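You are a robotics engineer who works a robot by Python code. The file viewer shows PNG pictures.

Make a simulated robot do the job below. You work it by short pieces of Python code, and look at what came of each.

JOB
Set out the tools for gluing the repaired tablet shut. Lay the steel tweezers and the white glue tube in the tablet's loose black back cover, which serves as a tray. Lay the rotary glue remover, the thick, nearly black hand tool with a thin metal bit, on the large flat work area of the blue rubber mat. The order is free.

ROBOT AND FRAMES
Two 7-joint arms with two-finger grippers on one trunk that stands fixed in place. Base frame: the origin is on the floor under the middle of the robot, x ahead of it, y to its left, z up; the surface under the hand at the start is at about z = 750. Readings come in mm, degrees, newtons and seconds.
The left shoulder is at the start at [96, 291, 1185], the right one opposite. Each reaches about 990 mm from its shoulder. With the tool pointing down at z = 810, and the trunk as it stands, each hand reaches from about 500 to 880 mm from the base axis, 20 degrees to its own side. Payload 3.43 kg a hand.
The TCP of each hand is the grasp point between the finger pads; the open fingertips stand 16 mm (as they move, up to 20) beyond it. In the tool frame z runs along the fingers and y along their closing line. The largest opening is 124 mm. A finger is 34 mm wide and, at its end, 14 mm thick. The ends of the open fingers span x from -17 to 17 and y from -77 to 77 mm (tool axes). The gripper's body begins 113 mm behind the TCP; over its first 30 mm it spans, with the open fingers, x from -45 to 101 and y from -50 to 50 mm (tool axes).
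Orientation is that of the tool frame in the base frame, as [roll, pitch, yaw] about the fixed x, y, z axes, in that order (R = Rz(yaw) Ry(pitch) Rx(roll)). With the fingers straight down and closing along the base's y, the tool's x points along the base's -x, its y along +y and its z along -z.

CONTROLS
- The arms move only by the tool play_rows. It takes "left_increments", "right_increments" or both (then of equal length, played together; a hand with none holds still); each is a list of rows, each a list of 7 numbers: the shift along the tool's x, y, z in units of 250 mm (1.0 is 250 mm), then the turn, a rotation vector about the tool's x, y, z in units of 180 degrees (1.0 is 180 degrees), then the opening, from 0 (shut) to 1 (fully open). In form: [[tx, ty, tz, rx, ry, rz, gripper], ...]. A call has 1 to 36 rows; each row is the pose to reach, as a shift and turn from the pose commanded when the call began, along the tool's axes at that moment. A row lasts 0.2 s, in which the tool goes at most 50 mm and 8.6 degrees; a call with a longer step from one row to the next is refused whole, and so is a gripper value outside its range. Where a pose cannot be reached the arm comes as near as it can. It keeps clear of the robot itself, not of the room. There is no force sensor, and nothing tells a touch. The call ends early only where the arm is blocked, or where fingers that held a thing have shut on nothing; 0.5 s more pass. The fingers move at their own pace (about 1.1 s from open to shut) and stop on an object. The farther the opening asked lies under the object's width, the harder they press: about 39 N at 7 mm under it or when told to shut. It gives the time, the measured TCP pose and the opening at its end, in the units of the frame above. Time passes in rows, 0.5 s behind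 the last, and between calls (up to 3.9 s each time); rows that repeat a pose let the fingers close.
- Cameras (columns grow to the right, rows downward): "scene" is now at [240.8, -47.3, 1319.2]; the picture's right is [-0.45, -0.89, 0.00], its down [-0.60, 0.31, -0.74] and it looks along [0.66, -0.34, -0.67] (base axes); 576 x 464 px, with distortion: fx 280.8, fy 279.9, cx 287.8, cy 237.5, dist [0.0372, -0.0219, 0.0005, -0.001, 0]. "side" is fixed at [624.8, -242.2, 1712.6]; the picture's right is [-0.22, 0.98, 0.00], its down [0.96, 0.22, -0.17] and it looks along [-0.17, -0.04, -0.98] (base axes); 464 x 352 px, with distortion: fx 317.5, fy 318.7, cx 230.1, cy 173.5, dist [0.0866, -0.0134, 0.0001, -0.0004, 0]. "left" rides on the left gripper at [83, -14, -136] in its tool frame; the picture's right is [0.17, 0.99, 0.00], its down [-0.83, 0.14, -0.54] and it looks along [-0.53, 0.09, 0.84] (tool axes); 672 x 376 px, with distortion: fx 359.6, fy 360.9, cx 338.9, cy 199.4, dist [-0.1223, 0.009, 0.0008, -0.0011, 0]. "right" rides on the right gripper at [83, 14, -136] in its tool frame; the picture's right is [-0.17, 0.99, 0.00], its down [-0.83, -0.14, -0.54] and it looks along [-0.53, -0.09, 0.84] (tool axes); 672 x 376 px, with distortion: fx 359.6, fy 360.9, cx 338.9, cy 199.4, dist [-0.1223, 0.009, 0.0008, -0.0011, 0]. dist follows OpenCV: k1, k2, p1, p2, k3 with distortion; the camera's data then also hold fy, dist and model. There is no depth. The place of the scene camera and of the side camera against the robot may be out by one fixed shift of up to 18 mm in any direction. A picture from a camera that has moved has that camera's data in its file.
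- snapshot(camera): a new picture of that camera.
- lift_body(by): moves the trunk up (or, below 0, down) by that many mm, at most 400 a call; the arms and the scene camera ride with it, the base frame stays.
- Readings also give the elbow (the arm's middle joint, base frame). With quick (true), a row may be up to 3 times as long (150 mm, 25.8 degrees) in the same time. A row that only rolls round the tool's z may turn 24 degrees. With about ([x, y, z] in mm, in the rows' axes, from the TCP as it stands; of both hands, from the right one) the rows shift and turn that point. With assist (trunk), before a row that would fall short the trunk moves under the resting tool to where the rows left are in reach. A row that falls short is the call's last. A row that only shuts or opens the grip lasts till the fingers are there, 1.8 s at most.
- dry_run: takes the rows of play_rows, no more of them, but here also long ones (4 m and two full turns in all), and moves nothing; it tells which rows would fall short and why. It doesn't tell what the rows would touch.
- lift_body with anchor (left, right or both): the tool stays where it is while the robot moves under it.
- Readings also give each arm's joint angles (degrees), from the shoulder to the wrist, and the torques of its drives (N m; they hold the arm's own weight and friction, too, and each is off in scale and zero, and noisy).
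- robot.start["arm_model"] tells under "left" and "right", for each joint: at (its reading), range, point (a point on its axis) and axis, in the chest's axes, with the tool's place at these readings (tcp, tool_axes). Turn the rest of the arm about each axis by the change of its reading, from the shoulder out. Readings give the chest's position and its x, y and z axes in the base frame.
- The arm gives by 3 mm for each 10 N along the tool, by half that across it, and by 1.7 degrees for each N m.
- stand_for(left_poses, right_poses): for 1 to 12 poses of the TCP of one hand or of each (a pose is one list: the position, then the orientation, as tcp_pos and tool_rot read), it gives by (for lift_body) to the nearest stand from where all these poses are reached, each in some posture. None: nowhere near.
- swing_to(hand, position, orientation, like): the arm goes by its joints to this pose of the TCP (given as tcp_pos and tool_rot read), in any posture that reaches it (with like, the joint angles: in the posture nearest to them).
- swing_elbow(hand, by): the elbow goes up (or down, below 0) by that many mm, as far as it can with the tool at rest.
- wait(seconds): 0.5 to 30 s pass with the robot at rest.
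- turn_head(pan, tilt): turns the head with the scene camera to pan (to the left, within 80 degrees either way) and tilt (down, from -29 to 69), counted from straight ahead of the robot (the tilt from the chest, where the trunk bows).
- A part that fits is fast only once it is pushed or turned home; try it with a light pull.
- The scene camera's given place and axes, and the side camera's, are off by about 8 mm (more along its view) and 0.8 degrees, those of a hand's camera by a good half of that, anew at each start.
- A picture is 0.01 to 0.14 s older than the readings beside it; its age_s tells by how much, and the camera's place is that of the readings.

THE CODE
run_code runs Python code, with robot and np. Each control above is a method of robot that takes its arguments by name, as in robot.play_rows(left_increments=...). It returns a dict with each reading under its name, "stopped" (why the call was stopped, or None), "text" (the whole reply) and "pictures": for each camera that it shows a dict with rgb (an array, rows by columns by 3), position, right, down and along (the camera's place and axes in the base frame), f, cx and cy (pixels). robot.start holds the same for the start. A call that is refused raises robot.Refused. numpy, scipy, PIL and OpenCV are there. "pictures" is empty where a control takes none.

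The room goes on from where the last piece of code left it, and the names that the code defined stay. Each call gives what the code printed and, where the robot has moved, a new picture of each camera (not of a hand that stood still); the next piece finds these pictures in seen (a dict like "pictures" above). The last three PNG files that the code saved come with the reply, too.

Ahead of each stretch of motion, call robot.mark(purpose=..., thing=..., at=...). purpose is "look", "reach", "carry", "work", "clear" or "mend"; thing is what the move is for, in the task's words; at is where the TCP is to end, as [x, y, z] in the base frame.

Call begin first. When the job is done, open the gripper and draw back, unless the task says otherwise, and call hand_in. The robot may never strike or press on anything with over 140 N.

Request:
begin()

```text
The code runs in /workdir/runs/start0.
t: 0.0
left_tcp_pos: [429.9, -57.0, 1067.9]
left_tool_rot: [-179.9, 0.0, 179.9]
left_gripper_width: 123.9
left_joint angles: [156.4, -4.6, -88.5, 97.9, -83.6, 31.8, -165.3]
left_joint torques: [11.67, 5.56, 11.24, -6.01, -0.16, 0.09, -0.01]
left_elbow: [418.4, 228.7, 1389.4]
right_tcp_pos: [466.3, -535.9, 1051.6]
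right_tool_rot: [-180.0, 0.0, -180.0]
right_gripper_width: 123.9
right_joint angles: [19.6, 127.4, 15.3, 109.5, -74.1, 32.9, 124.2]
right_joint torques: [12.44, 15.43, 7.83, -4.65, 0.02, 0.02, -0.04]
right_elbow: [185.2, -592.3, 1412.5]
trunk travel left (down, up): [-337.0, 254.0]
chest position: [78.9, 0.3, 1195.3]
chest axes: [[0.8295, 0.0002, -0.5585], [-0.0002, 1.0, 0.0], [0.5585, 0.0001, 0.8295]]
head pan, tilt: [-27.0, 42.4]
at 0 s; pictures: scene, right, left, side
```

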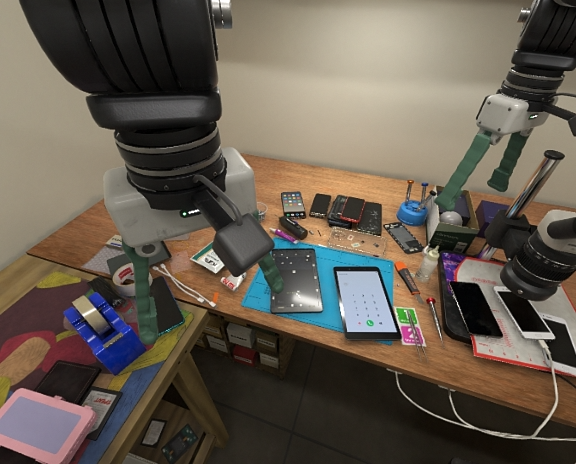

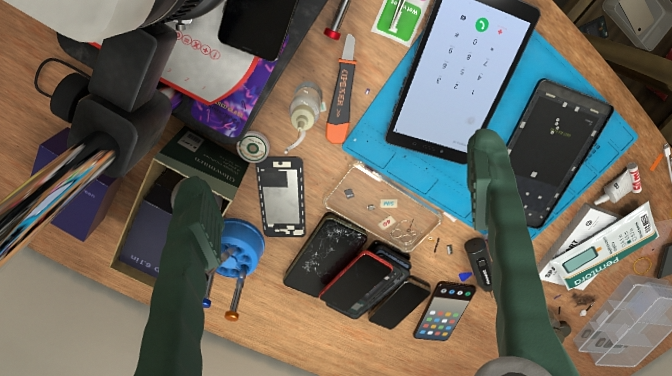

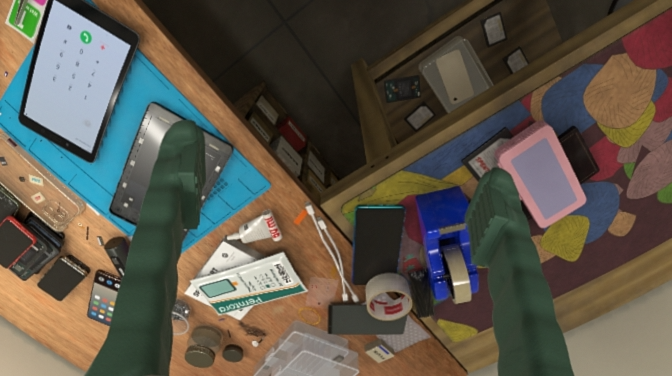

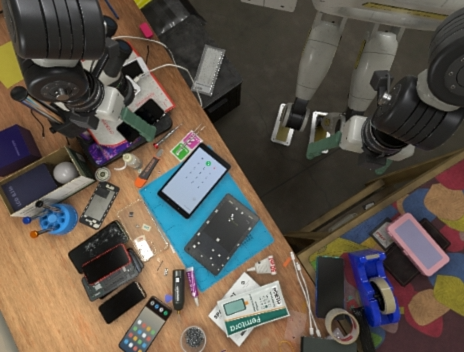

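```python
from PIL import Image
import cv2
P=robot.start['pictures']
for k,v in P.items():
    print(k,{a:(b if a!='rgb' else b.shape) for a,b in v.items()})
def zoom(p,box,s,name):
    im=Image.fromarray(p['rgb'] if isinstance(p,dict) else p).crop(box)
    im=im.resize((int(im.width*s),int(im.height*s)),Image.LANCZOS); im.save(name)
zoom(P['scene'],(170,170,470,370),4,'a.png')
zoom(P['side'],(100,110,320,352),4.5,'b.png')
zoom(P['right'],(300,0,672,376),3,'c.png')
print(robot.start['arm_model'])
```

```text
scene {'position': array([ 240.8,  -47.3, 1319.2]), 'right': array([-0.4536, -0.8912,  0.    ]), 'down': array([-0.6009,  0.3058, -0.7385]), 'along': array([ 0.6582, -0.335 , -0.6743]), 'f': 280.8, 'cx': 287.8, 'cy': 237.5, 'fy': 279.9, 'dist': array([ 0.0372, -0.0219,  0.0005, -0.001 ,  0.    ]), 'model': 'radial', 'age_s': 0.031, 'rgb': (464, 576, 3)}
right {'position': array([ 382.8, -519.4, 1189.5]), 'right': array([1.649e-01, 9.863e-01, 9.000e-04]), 'down': array([ 0.8313, -0.1395,  0.5382]), 'along': array([ 0.5309, -0.088 , -0.8429]), 'f': 359.6, 'cx': 338.9, 'cy': 199.4, 'fy': 360.9, 'dist': array([-0.1223,  0.009 ,  0.0008, -0.0011,  0.    ]), 'model': 'radial', 'age_s': 0.032, 'rgb': (376, 672, 3)}
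left {'position': array([ 347.7,  -72.1, 1202.7]), 'right': array([-1.656e-01,  9.862e-01, -5.000e-04]), 'down': array([0.8302, 0.1396, 0.5397]), 'along': array([ 0.5323,  0.089 , -0.8419]), 'f': 359.6, 'cx': 338.9, 'cy': 199.4, 'fy': 360.9, 'dist': array([-0.1223,  0.009 ,  0.0008, -0.0011,  0.    ]), 'model': 'radial', 'age_s': 0.037, 'rgb': (376, 672, 3)}
side {'position': array([ 624.8, -242.2, 1712.6]), 'right': array([-0.2202,  0.9755,  0.    ]), 'down': array([ 0.9604,  0.2168, -0.175 ]), 'along': array([-0.1707, -0.0385, -0.9846]), 'f': 317.5, 'cx': 230.1, 'cy': 173.5, 'fy': 318.7, 'dist': array([ 0.0866, -0.0134,  0.0001, -0.0004,  0.    ]), 'model': 'radial', 'age_s': 0.036, 'rgb': (352, 464, 3)}
{'left': {'at': [156.41, -4.61, -88.51, 97.86, -83.65, 31.83, -165.27], 'range': [[-66.0, 170.0], [-23.0, 147.0], [-147.0, 147.0], [2.0, 144.0], [-84.0, 84.0], [-115.0, 115.0], [-172.0, 172.0]], 'point': [[20.0, 216.0, 0.0], [20.0, 291.0, 0.0], [66.1, 281.7, 105.5], [171.7, 228.0, 349.5], [153.9, -47.3, 326.7], [225.9, -58.0, 293.0], [256.6, -58.0, 247.3]], 'axis': [[0.0, -1.0, 0.0], [-0.9164, 0.0, 0.4002], [-0.3989, 0.0804, -0.9135], [0.9153, -0.026, -0.402], [-0.3875, 0.2159, -0.8962], [0.2106, 0.9672, 0.1419], [-0.5582, -0.0002, 0.8297]], 'slides': [False, False, False, False, False, False, False], 'tcp': [362.7, -57.9, 89.7], 'tool_axes': [[-0.8297, -0.0003, -0.5582], [-0.0003, 1.0, 0.0], [0.5582, 0.0002, -0.8297]]}, 'right': {'at': [19.62, 127.38, 15.32, 109.55, -74.11, 32.86, 124.16], 'range': [[-66.0, 170.0], [-23.0, 147.0], [-147.0, 147.0], [2.0, 144.0], [-84.0, 84.0], [-115.0, 115.0], [-172.0, 172.0]], 'point': [[20.0, -216.1, 0.0], [20.0, -291.0, 0.0], [-3.5, -382.7, 66.0], [-31.5, -591.6, 236.8], [207.2, -499.3, 342.2], [265.1, -535.3, 299.9], [295.8, -535.3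, 254.3]], 'axis': [[0.0, -1.0, 0.0], [-0.942, 0.0, -0.3357], [-0.2038, -0.7946, 0.5719], [-0.5062, 0.5855, 0.6332], [0.0883, -0.6952, 0.7134], [0.6865, 0.5615, 0.4621], [0.5584, 0.0, -0.8296]], 'slides': [False, False, False, False, False, False, False], 'tcp': [401.9, -535.3, 96.7], 'tool_axes': [[-0.8296, 0.0001, -0.5584], [0.0001, 1.0, 0.0001], [0.5584, 0.0, -0.8296]]}}
at 0 s; pictures: a.png, b.png, c.png
```

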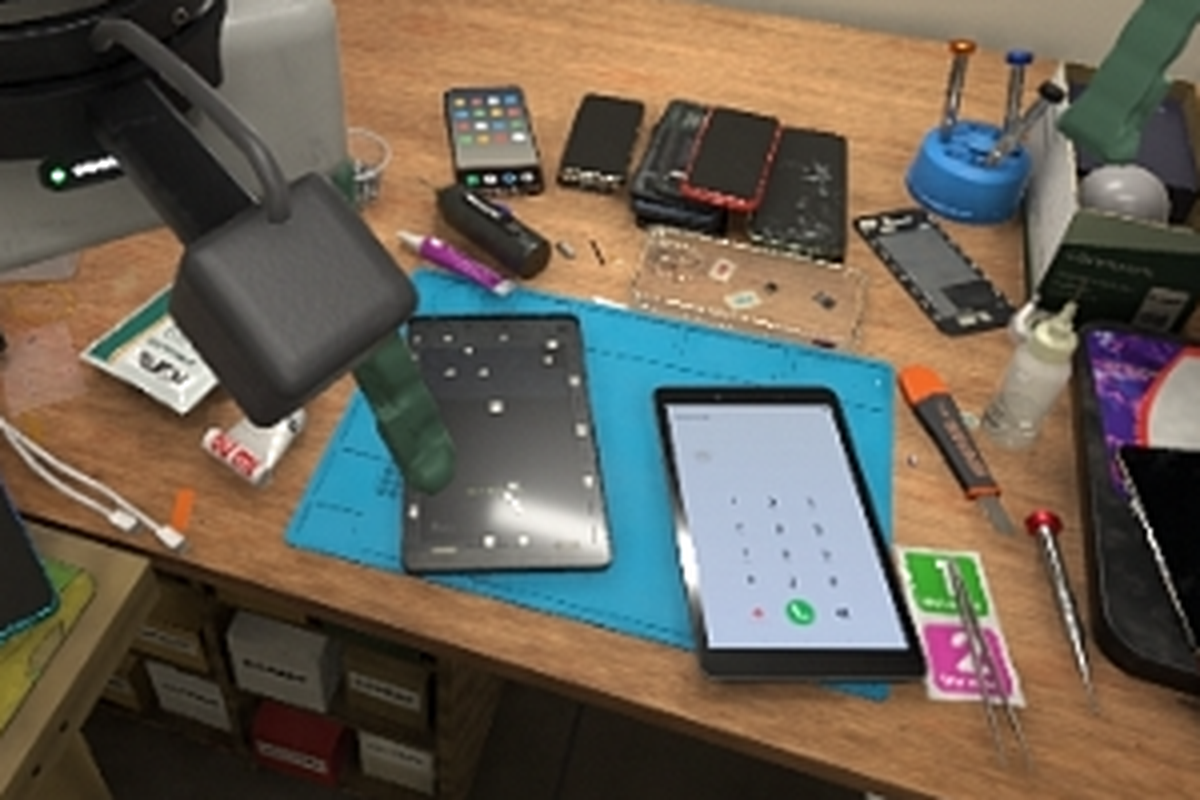

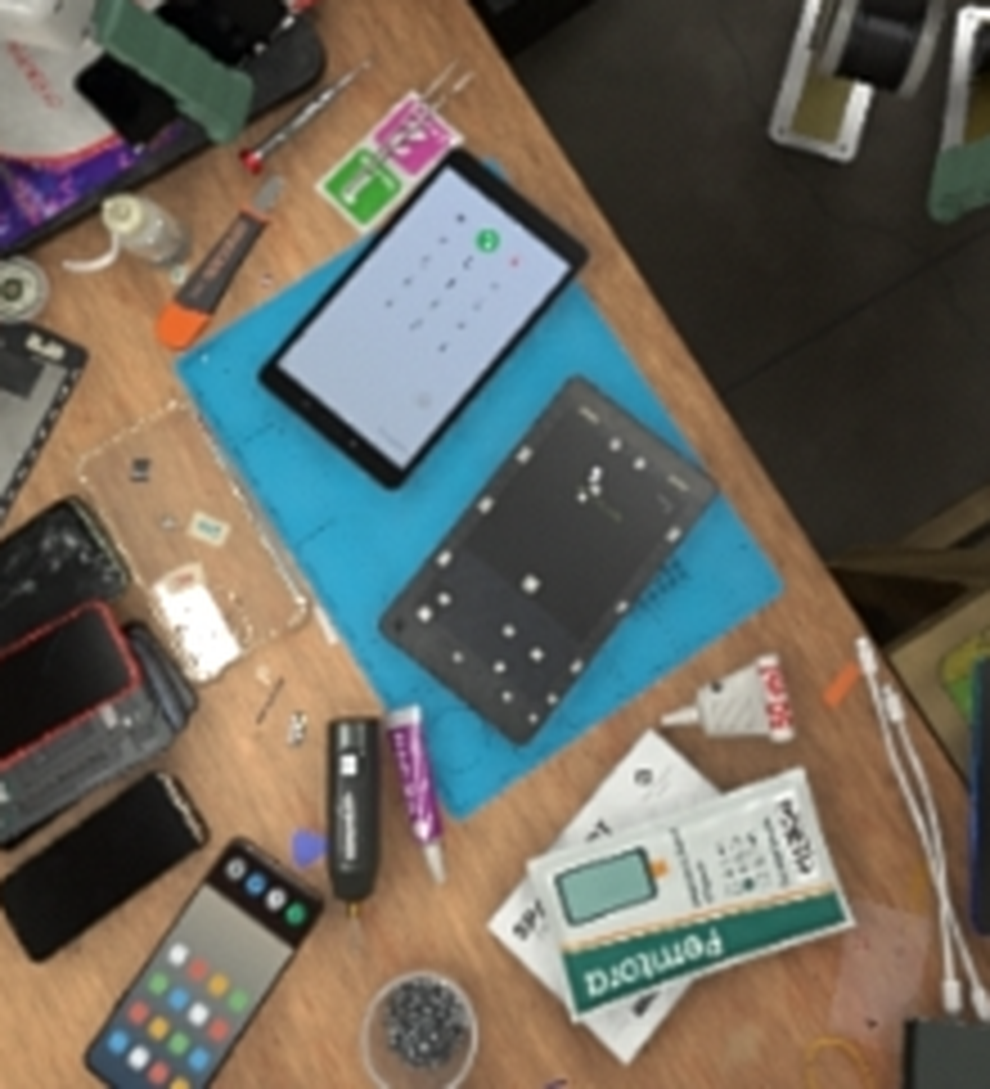

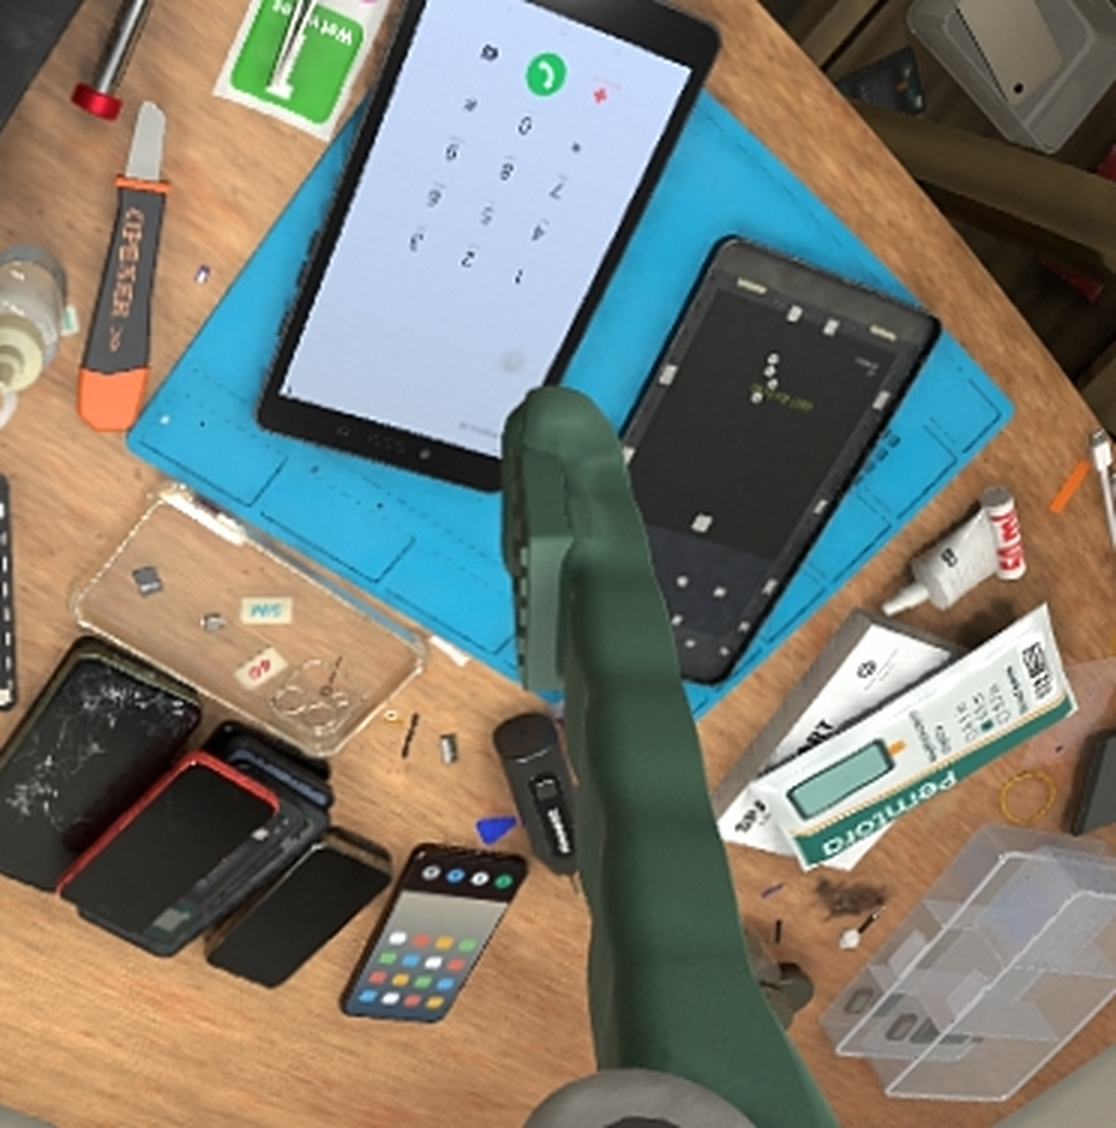

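```python
def K(p): return np.array([[p['f'],0,p['cx']],[0,p['fy'],p['cy']],[0,0,1]])
def RC(p): return np.array([p['right'],p['down'],p['along']],float)
def ray(p,uv):
    n=cv2.undistortPointsIter(np.array([[uv]],float),K(p),np.array(p['dist'],float),None,None,(3,50,1e-9))[0,0]
    d=RC(p).T@np.array([n[0],n[1],1]); return np.array(p['position'],float),d/np.linalg.norm(d)
def onz(p,uv,z):
    o,d=ray(p,uv); return o+d*(z-o[2])/d[2]
def proj(p,X):
    X=np.atleast_2d(np.array(X,float)); c=(X-p['position'])@RC(p).T
    x=c[:,0]/c[:,2]; y=c[:,1]/c[:,2]; k1,k2,p1,p2,k3=p['dist']; r=x*x+y*y
    g=1+k1*r+k2*r*r+k3*r**3
    return np.stack([p['f']*(x*g+2*p1*x*y+p2*(r+2*x*x))+p['cx'],p['fy']*(y*g+p1*(r+2*y*y)+2*p2*x*y)+p['cy']],1)
def tri(obs):
    A=np.zeros((3,3));b=np.zeros(3);rs=[]
    for p,uv in obs:
        o,d=ray(p,uv);M=np.eye(3)-np.outer(d,d);A+=M;b+=M@o;rs.append((o,M))
    X=np.linalg.solve(A,b); return X.round(1),[round(float(np.linalg.norm(M@(X-o))),1) for o,M in rs]
def ortho(p,x0,x1,y0,y1,z,s,name=None,grid=50):
    # up = +x, left = +y
    H=int((x1-x0)*s);W=int((y1-y0)*s)
    xs=x1-np.arange(H)/s; ys=y1-np.arange(W)/s
    X,Y=np.meshgrid(xs,ys,indexing='ij')
    uv=proj(p,np.stack([X.ravel(),Y.ravel(),np.full(X.size,z)],1)).reshape(H,W,2).astype(np.float32)
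    im=cv2.remap(p['rgb'],uv[...,0],uv[...,1],cv2.INTER_CUBIC)
    if grid:
        ov=im.copy()
        for x in range(int(np.ceil(x0/grid))*grid,int(x1)+1,grid):
            r=int((x1-x)*s);cv2.line(ov,(0,r),(W,r),(255,255,0),1);cv2.putText(im,str(x),(2,r-2),0,0.45,(255,255,0),1);cv2.putText(ov,str(x),(2,r-2),0,0.45,(255,255,0),1)
        for y in range(int(np.ceil(y0/grid))*grid,int(y1)+1,grid):
            c=int((y1-y)*s);cv2.line(ov,(c,0),(c,H),(255,255,0),1);cv2.putText(im,str(y),(c+2,12),0,0.45,(255,255,0),1);cv2.putText(ov,str(y),(c+2,12),0,0.45,(255,255,0),1)
        im=cv2.addWeighted(im,0.7,ov,0.3,0)
    if name: Image.fromarray(im).save(name)
    return im
sc=lambda u,v:(170+u/4-.375,170+v/4-.375)
sd=lambda u,v:(100+u/4.5-.39,110+v/4.5-.39)
rr=lambda u,v:(300+u/3-.33,v/3-.33)
S,D,Rr,L=P['scene'],P['side'],P['right'],P['left']
print('matFR',tri([(S,sc(894,363)),(D,sd(175,362)),(Rr,rr(125,440))]))
print('matNL',tri([(S,sc(285,541)),(D,sd(785,592)),(Rr,rr(1016,413)),(L,(271,186))]), tri([(Rr,rr(1016,413)),(L,(271,186))]))
print('green',tri([(S,sc(800,612)),(D,sd(488,241)),(Rr,rr(545,74)),(L,(86,37))]),tri([(Rr,rr(545,74)),(L,(86,37))]))
print('coverdot',tri([(S,sc(496,406)),(D,sd(531,583)),(Rr,rr(702,522))]))
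print('tubetip',tri([(D,sd(664,720)),(Rr,rr(885,609)),(L,(227,237))]))
ortho(D,380,850,-560,-50,752,2,'a.png')
ortho(Rr,380,850,-560,-50,752,2,'b.png')
ortho(L,380,850,-560,-50,752,2,'c.png')
```

```text
matFR (array([ 573.4, -541.4,  757.5]), [4.4, 6.2, 6.5])
matNL (array([ 626.2, -120.1,  755.8]), [4.3, 10.4, 4.5, 6.0]) (array([ 623.5, -125.6,  755.8]), [0.4, 0.4])
green (array([ 447.9, -360.4,  764.7]), [7.0, 9.3, 7.9, 6.4]) (array([ 447.2, -368.2,  762.9]), [1.8, 1.8])
coverdot (array([ 660.5, -278.3,  756.7]), [4.6, 6.6, 5.3])
tubetip (array([ 719.6, -179.8,  767.7]), [9.1, 3.2, 6.8])
at 0 s; pictures: a.png, b.png, c.png
```

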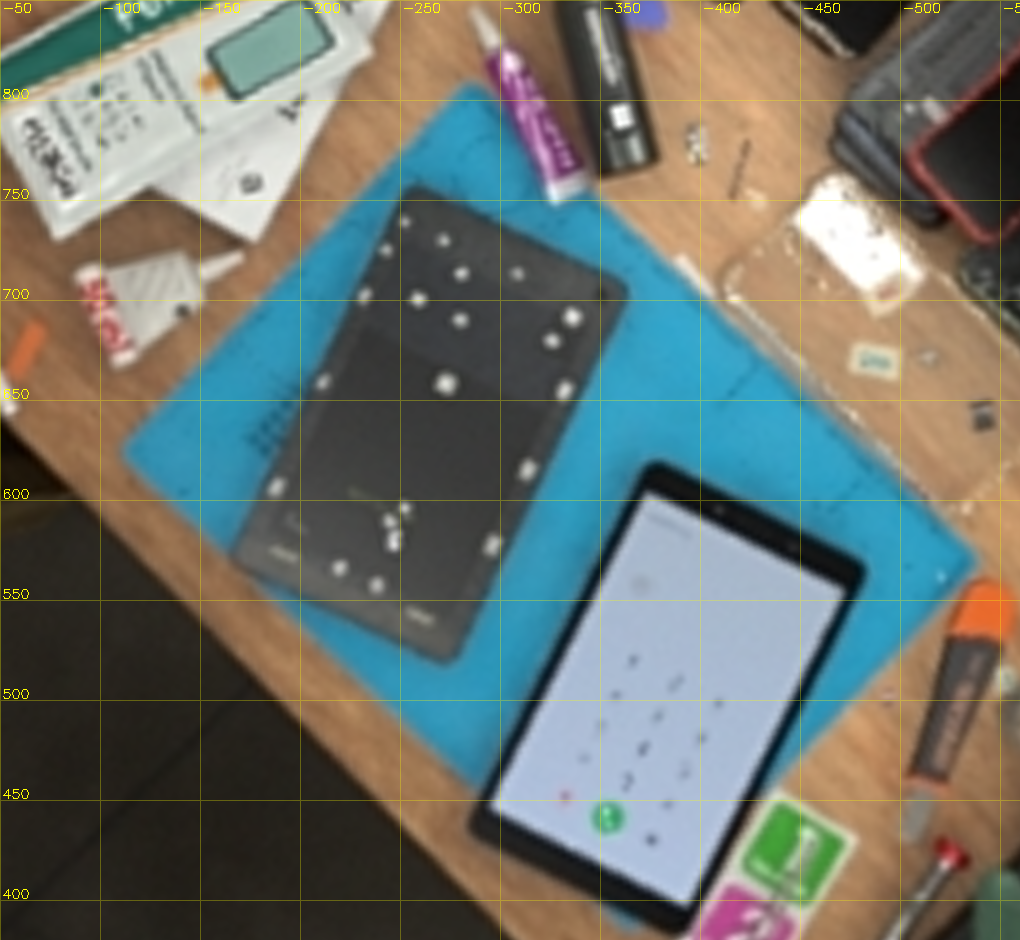

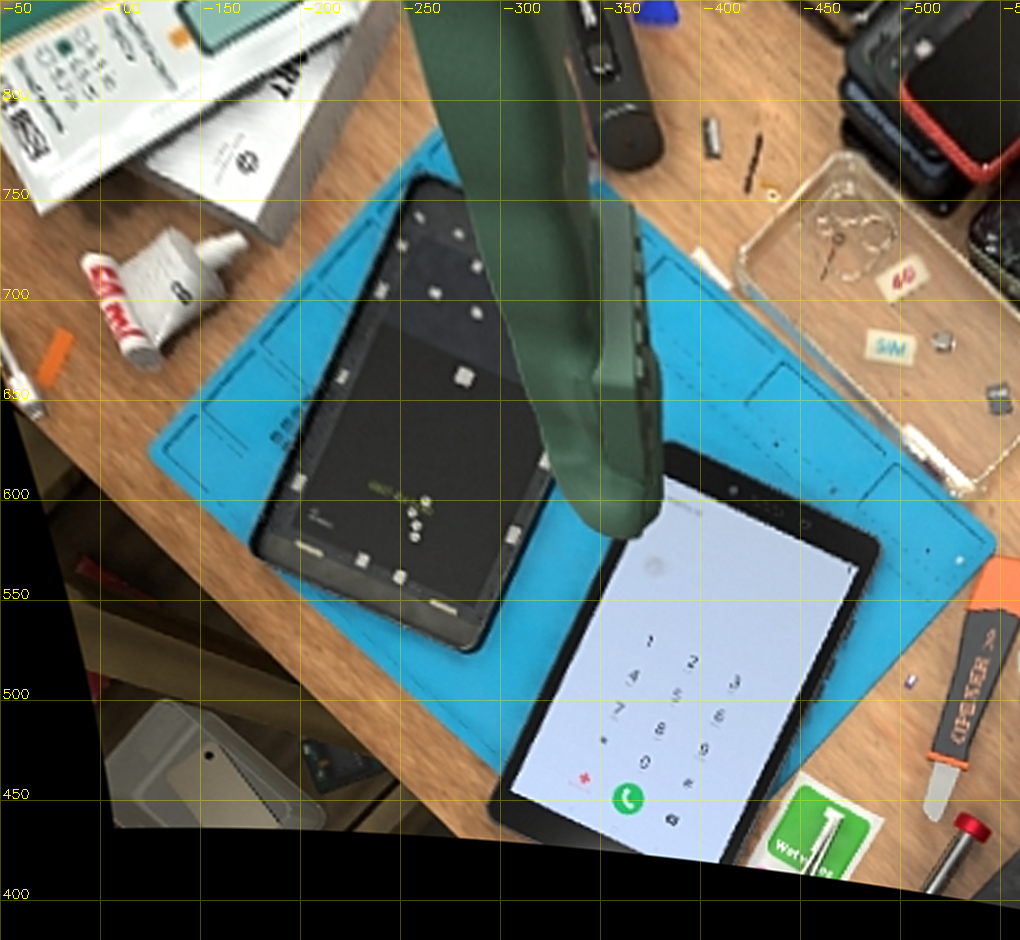

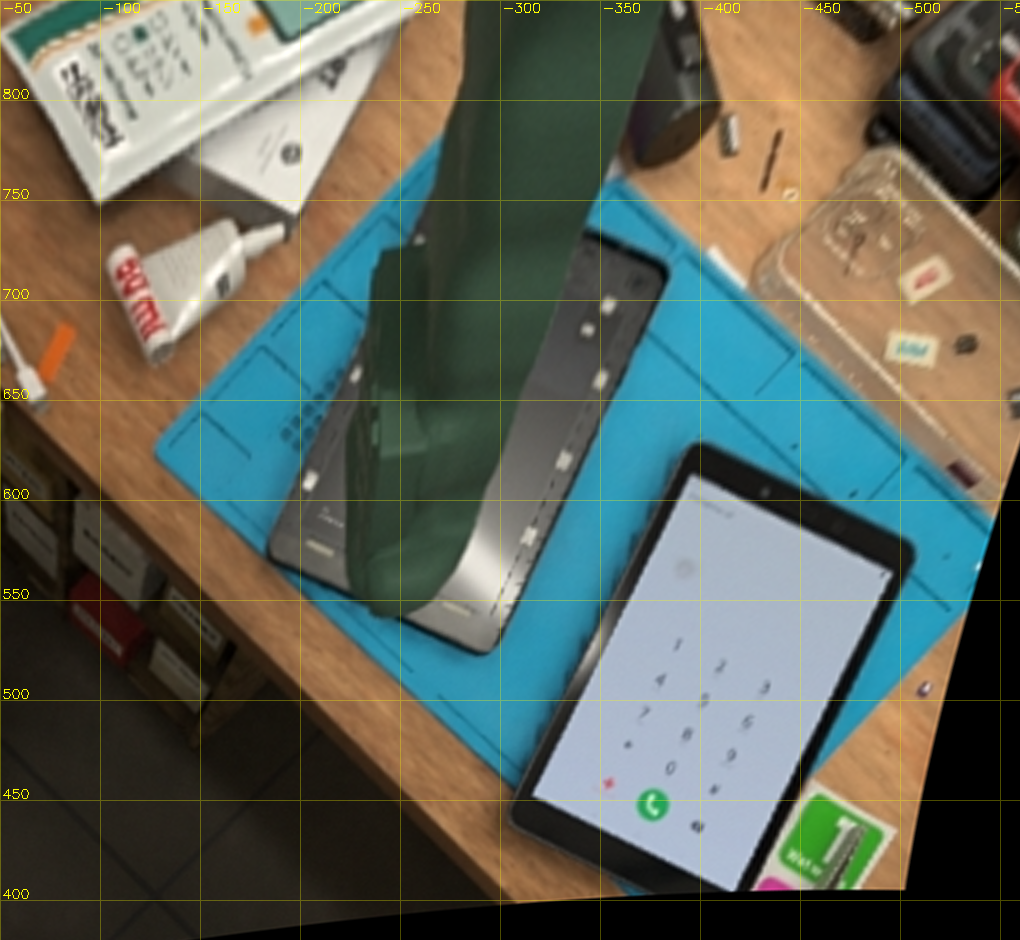

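```python
zoom(P['scene'],(376,0,576,400),3,'a.png')
zoom(P['side'],(0,0,232,240),4.5,'b.png')
zoom(P['left'],(150,180,350,330),5,'c.png')
def pose(x,y,z,psi): return [x,y,z,180,0,180+psi]
print(robot.stand_for(right_poses=[pose(820,-352,780,13),pose(820,-352,860,13),pose(590,-335,780,-25),pose(390,-445,770,-22),pose(640,-290,780,-25)])['text'])
print(robot.stand_for(left_poses=[pose(710,-135,775,-62),pose(710,-135,880,-62),pose(660,-250,780,-40)])['text'])
print(robot.stand_for(right_poses=[pose(390,-445,770,-22),pose(640,-290,780,-25)])['text'])
print(robot.start.keys())
```

```text
by: None
by: None
by: 0.0
dict_keys(['stopped', 'text', 't', 'left_tcp_pos', 'left_tool_rot', 'left_gripper_width', 'left_joint angles', 'left_joint torques', 'left_elbow', 'right_tcp_pos', 'right_tool_rot', 'right_gripper_width', 'right_joint angles', 'right_joint torques', 'right_elbow', 'trunk travel left (down, up)', 'chest position', 'chest axes', 'head pan, tilt', 'pictures', 'arm_model'])
at 0 s; pictures: scene, side, a.png, b.png, c.png
```

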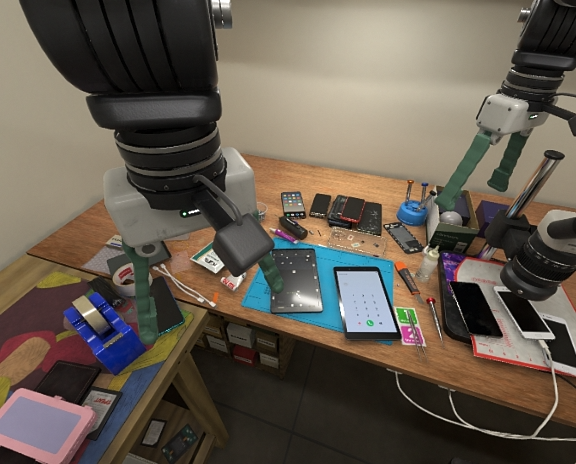

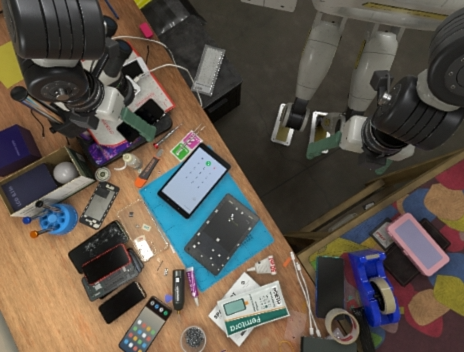

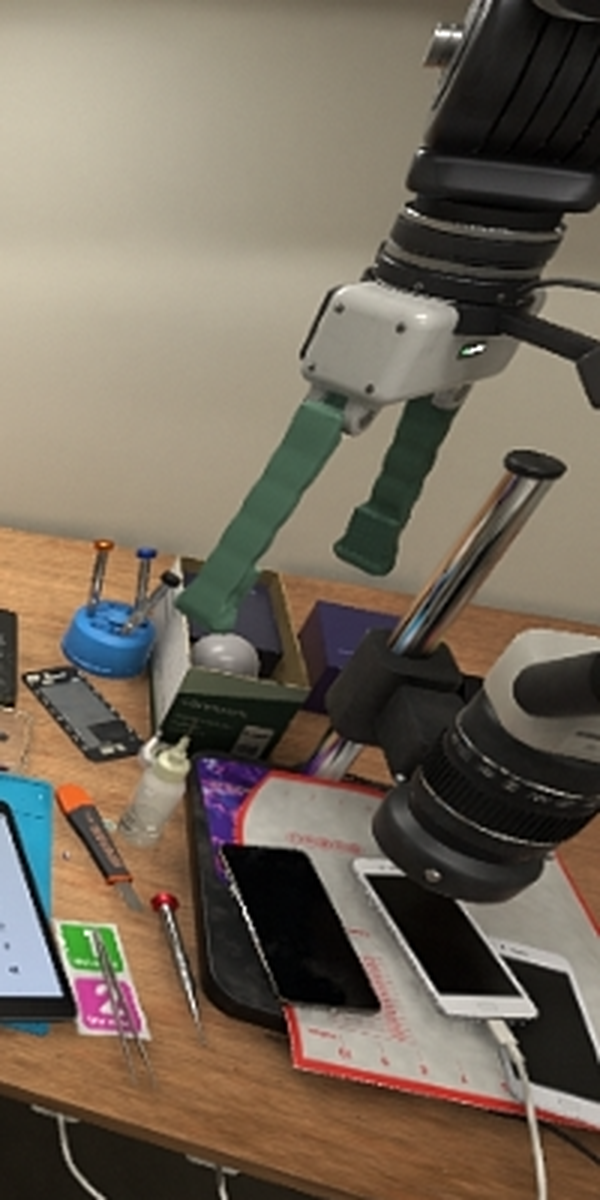

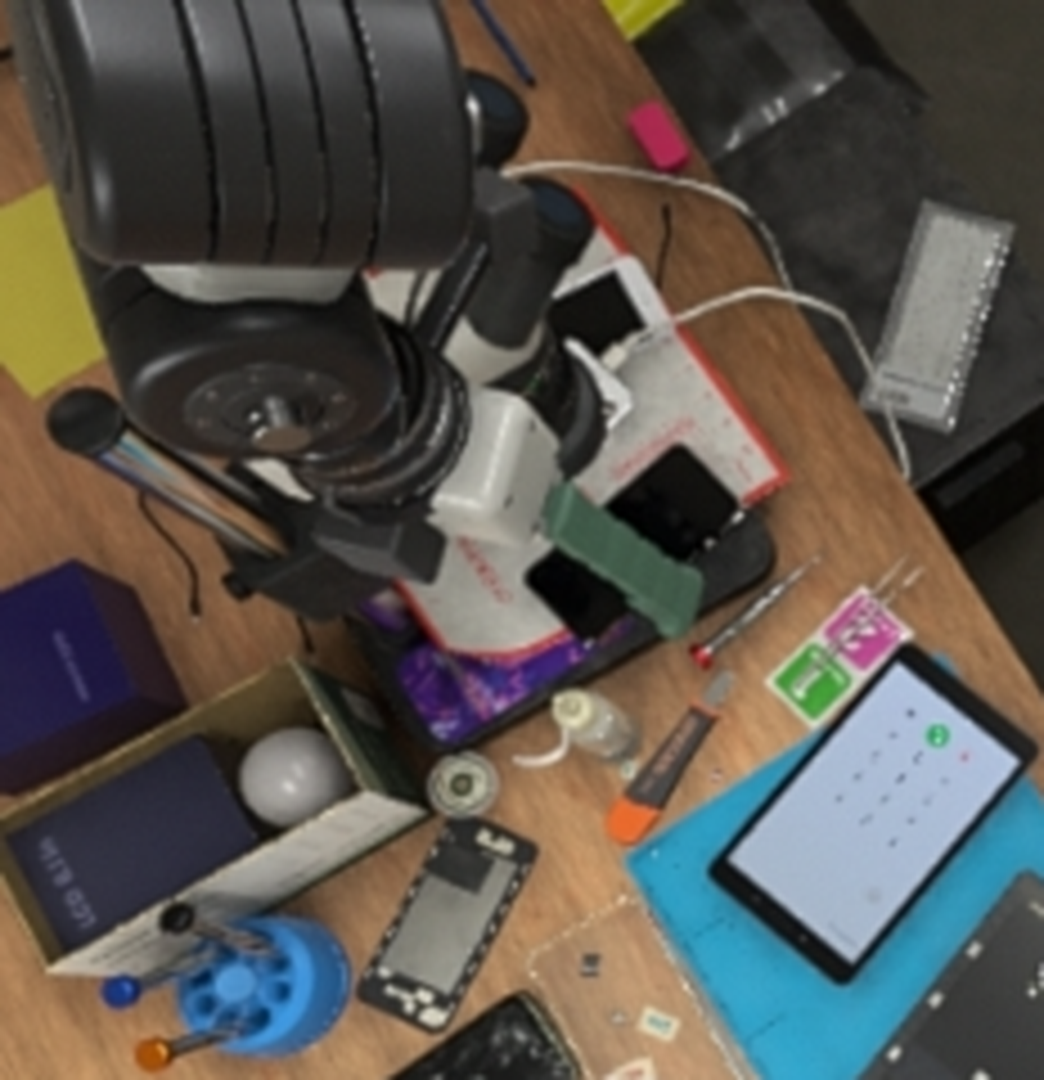

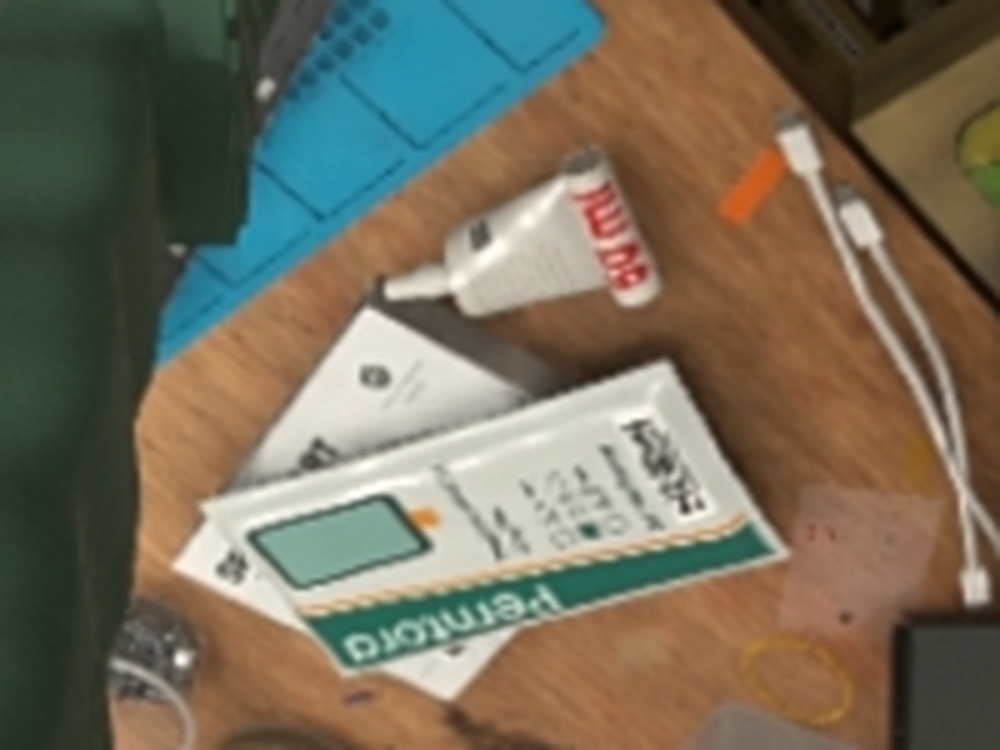

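```python
from scipy.spatial.transform import Rotation as Rot, Slerp
def Rm(psi,tilt=0,roll=0):
    # tilt>0: fingers point forward (along heading psi); roll about heading
    return Rot.from_euler('z',psi,degrees=True)*Rot.from_euler('x',roll,degrees=True)*Rot.from_euler('y',-tilt,degrees=True)*Rot.from_euler('xyz',[180,0,180],degrees=True)
def pose(x,y,z,psi,tilt=0,roll=0): return [x,y,z]+Rm(psi,tilt,roll).as_euler('xyz',degrees=True).round(2).tolist()
print(Rm(0,20).as_matrix().round(2))
for nm,p in [('rot',(820,-352,775,13,0)),('rot10',(820,-352,775,13,10)),('rot20',(820,-352,775,13,20)),('rot10up',(800,-352,860,13,10)),('tube',(705,-135,770,-62)),('tubeup',(705,-135,870,-62)),('tubeput',(670,-260,775,-45)),('lane',(590,-335,780,-25)),('lane10',(590,-335,780,-25,10))]:
    print(nm,'R',robot.stand_for(right_poses=[pose(*p)])['text'],'L',robot.stand_for(left_poses=[pose(*p)])['text'])
print('post top',tri([(S,(376+535/3,465/3)),(D,(85/4.5,420/4.5))]))
print('ring',tri([(S,(376+460/3,850/3)),(D,(530/4.5,400/4.5))]))
for z in (1000,1050,1100): print(onz(D,(555/4.5,210/4.5),z),onz(D,(490/4.5,110/4.5),z))
```

```text
[[-0.94  0.    0.34]
 [ 0.    1.    0.  ]
 [-0.34  0.   -0.94]]
rot R by: -200.0 L by: None
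rot10 R by: -300.0 L by: None
rot20 R by: -200.0 L by: None
rot10up R by: -200.0 L by: None
tube R by: -200.0 L by: None
tubeup R by: -200.0 L by: None
tubeput R by: 0.0 L by: None
lane R by: 0.0 L by: None
lane10 R by: 0.0 L by: None
post top (array([ 453.3, -719.3, 1078.3]), [5.9, 5.9])
ring (array([ 330.7, -615.9,  893.3]), [7.8, 7.8])
[ 257.52020759 -587.35452744 1000.        ] [ 210.80922459 -635.17224429 1000.        ]
[ 283.29061121 -563.13655611 1050.        ] [ 239.85713193 -607.5991146  1050.        ]
[ 309.06101483 -538.91858477 1100.        ] [ 268.90503927 -580.02598491 1100.        ]
at 0 s; pictures: scene, side
```

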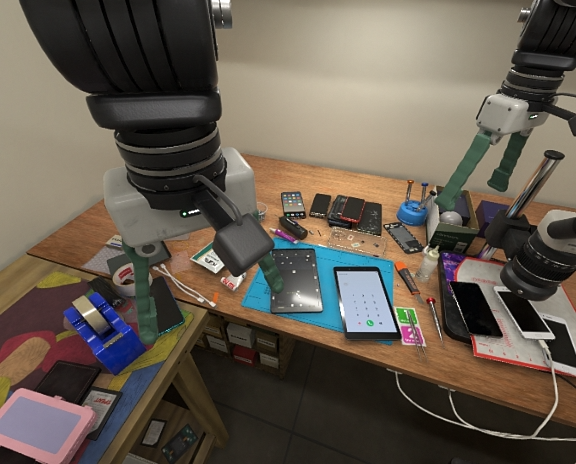

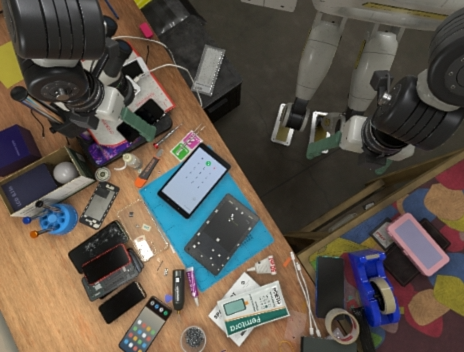

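```python
robot.mark(purpose="look",thing="microscope beside the steel tweezers",at=[466.3,-535.9,1051.6])
r=robot.turn_head(pan=-48,tilt=46); print(r['text'])
cmd={'right':[np.array([466.3,-535.9,1051.6]),Rm(0),1.0],'left':[np.array([429.9,-57.0,1067.9]),Rm(0),1.0]}
def rows_for(hand,poses):
    p0,R0,_=cmd[hand]; out=[]
    for p,R,g in poses:
        out.append((R0.inv().apply(np.array(p,float)-p0)/250).tolist()+((R0.inv()*R).as_rotvec()/np.pi).tolist()+[float(np.clip(g,0,1))])
    return out
d=robot.dry_run(right_increments=rows_for('right',[((440,-450,950),Rm(-15),.4),((390,-445,770),Rm(-22),.3)]))
print(d)
S1=robot.snapshot(camera='scene')['pictures']['scene']
zoom(S1,(276,60,576,420),3,'a.png')
```

```text
t: 1.2
left_tcp_pos: [429.9, -57.1, 1067.9]
left_tool_rot: [-179.9, 0.0, 179.9]
left_gripper_width: 123.9
left_joint angles: [156.4, -4.6, -88.5, 97.9, -83.6, 31.8, -165.3]
left_joint torques: [11.37, 6.3, 11.13, -6.03, -0.18, 0.12, -0.05]
left_elbow: [418.4, 228.7, 1389.4]
right_tcp_pos: [466.2, -536.0, 1051.6]
right_tool_rot: [-180.0, 0.0, -180.0]
right_gripper_width: 123.9
right_joint angles: [19.6, 127.4, 15.3, 109.5, -74.1, 32.9, 124.2]
right_joint torques: [13.0, 15.64, 7.49, -5.11, -0.07, 0.07, -0.05]
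right_elbow: [185.2, -592.3, 1412.5]
trunk travel left (down, up): [-337.0, 254.0]
chest position: [78.9, 0.3, 1195.3]
chest axes: [[0.8295, 0.0, -0.5585], [0.0, 1.0, 0.0], [0.5585, 0.0, 0.8295]]
head pan, tilt: [-47.9, 46.0]
{'stopped': None, 'text': 'every row is in reach', 'every row is in reach': '', 'pictures': {}}
at 1 s; pictures: scene, side, a.png
```

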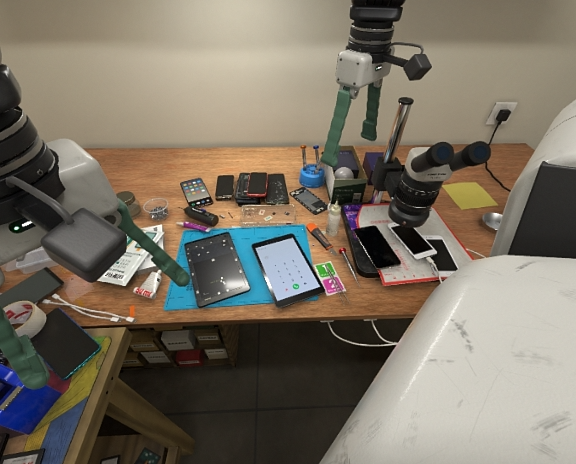

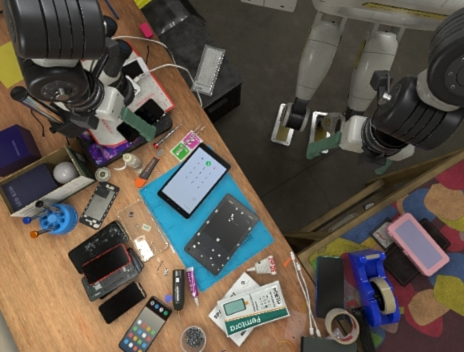

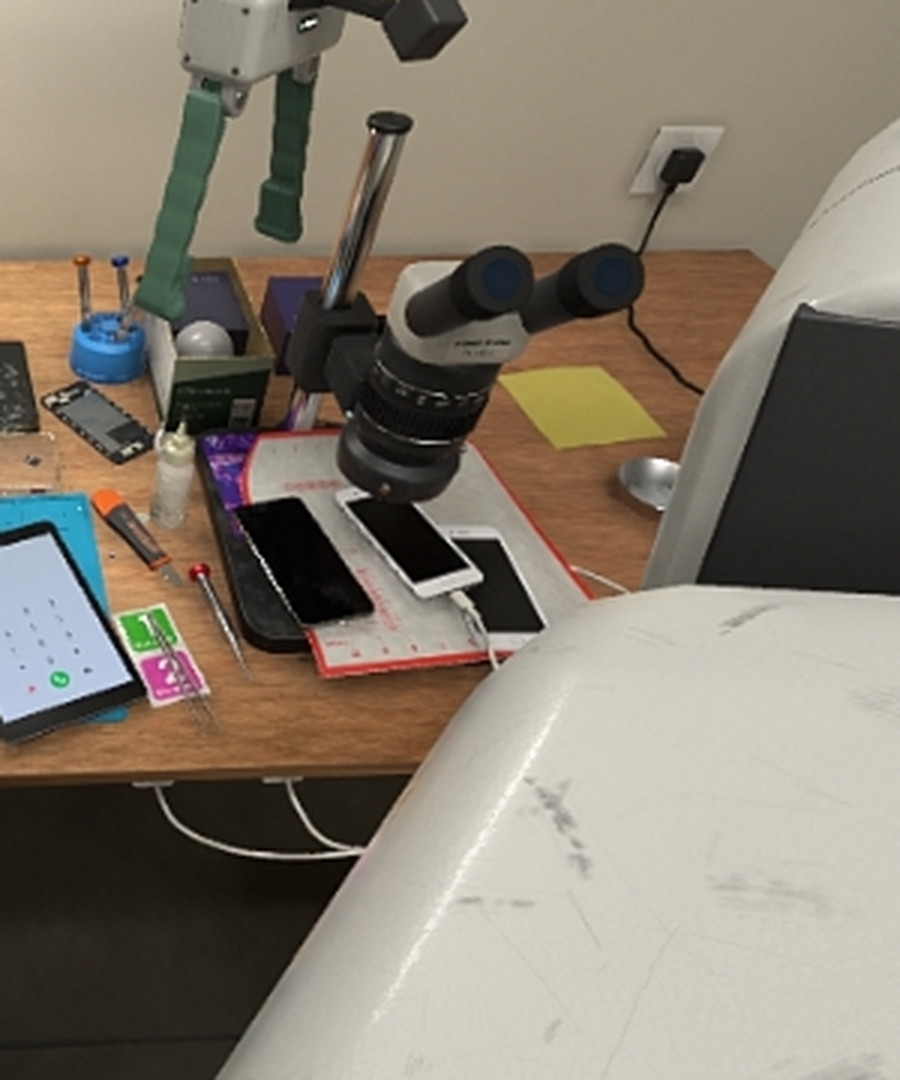

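```python
e1=tri([(S1,(276+498/3,60+278/3)),(D,(555/4.5,210/4.5))]);e2=tri([(S1,(276+610/3,60+275/3)),(D,(490/4.5,105/4.5))])
print(e1,e2)
AM=robot.start['arm_model']
def fk(hand,q,cp,ca):
    m=AM[hand];R=np.eye(3);t=np.zeros(3);pts=[]
    for i in range(7):
        p=np.array(m['point'][i]);a=np.array(m['axis'][i]);a=a/np.linalg.norm(a)
        pts.append(R@p+t)
        Ri=Rot.from_rotvec(a*np.radians(q[i]-m['at'][i])).as_matrix()
        t=t+R@(p-Ri@p);R=R@Ri
    C=np.array(ca).T
    return C@(R@np.array(m['tcp'])+t)+cp, C@R@np.array(m['tool_axes']).T, np.array(pts)@C.T+cp
from scipy.optimize import least_squares
def ik(hand,p,R,q0,cp,ca,ez=None):
    rg=np.array(AM[hand]['range']);q0=np.clip(q0,rg[:,0]+.01,rg[:,1]-.01)
    def f(q):
        a,b,pts=fk(hand,q,cp,ca)
        return np.r_[a-p,300*Rot.from_matrix(b@R.as_matrix().T).as_rotvec(),0.02*(q-q0),0 if ez is None else .1*(pts[3,2]-ez)]
    s=least_squares(f,q0,bounds=(rg[:,0],rg[:,1]));return s.x,np.linalg.norm(s.fun[:6])
cp=np.array(r['chest position']);ca=np.array(r['chest axes']);q=np.array(r['right_joint angles'])
print(fk('right',q,cp,ca))
for s in np.linspace(0,1,8):
    p=np.array([466,-536,1051])*(1-s)+s*np.array([390,-445,768])
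    q,e=ik('right',p,Rm(-22*s),q,cp,ca);print(q.round(),round(e,1),fk('right',q,cp,ca)[2][3:6].round().tolist())
ortho(S1,280,500,-560,-340,752,4,'a.png');ortho(D,280,500,-560,-340,752,4,'b.png')
```

```text
(array([ 305.1, -543.6, 1085.1]), [3.7, 3.7]) (array([ 262.2, -586.1, 1085.2]), [4.1, 4.1])
(array([ 466.33869486, -535.10417003, 1051.0617039 ]), array([[-1.00001831e+00,  1.56628467e-03, -5.24416594e-04],
       [ 1.52734148e-03,  9.99998721e-01,  3.27225107e-04],
       [ 5.24915784e-04,  3.53513780e-04, -1.00001942e+00]]), array([[  95.49      , -215.8       , 1184.13      ],
       [  95.49      , -290.7       , 1184.13      ],
       [ 112.8893771 , -382.37553924, 1252.02668869],
       [ 185.12890387, -591.22264903, 1409.3796698 ],
       [ 442.06710789, -499.14959795, 1363.43468516],
       [ 466.44475259, -535.1842966 , 1296.01886811],
       [ 466.42160522, -535.16631315, 1241.04772589]]))
[ 20. 127.  15. 109. -74.  33. 124.] 0.0 [[185.0, -592.0, 1409.0], [442.0, -500.0, 1363.0], [466.0, -536.0, 1296.0]]
[ 18. 124.  15. 115. -72.  27. 132.] 0.0 [[186.0, -606.0, 1388.0], [432.0, -494.0, 1327.0], [455.0, -523.0, 1256.0]]
[ 15. 121.  15. 120. -69.  22. 140.] 0.0 [[191.0, -616.0, 1369.0], [424.0, -488.0, 1290.0], [444.0, -510.0, 1215.0]]
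[ 11. 119.  15. 124. -66.  16. 146.] 0.0 [[201.0, -623.0, 1350.0], [417.0, -482.0, 1252.0], [433.0, -497.0, 1175.0]]
[  5. 118.  15. 127. -62.  10. 152.] 0.0 [[214.0, -627.0, 1333.0], [412.0, -475.0, 1213.0], [423.0, -484.0, 1134.0]]
[ -2. 118.  16. 128. -58.   4. 158.] 0.0 [[232.0, -627.0, 1317.0], [408.0, -468.0, 1174.0], [412.0, -471.0, 1094.0]]
[-11. 119.  17. 129. -53.  -3. 163.] 0.0 [[254.0, -624.0, 1299.0], [404.0, -460.0, 1134.0], [401.0, -458.0, 1053.0]]
[-20. 120.  19. 129. -48.  -9. 167.] 0.0 [[279.0, -617.0, 1278.0], [400.0, -452.0, 1092.0], [390.0, -445.0, 1013.0]]
at 1 s; pictures: a.png, b.png
```

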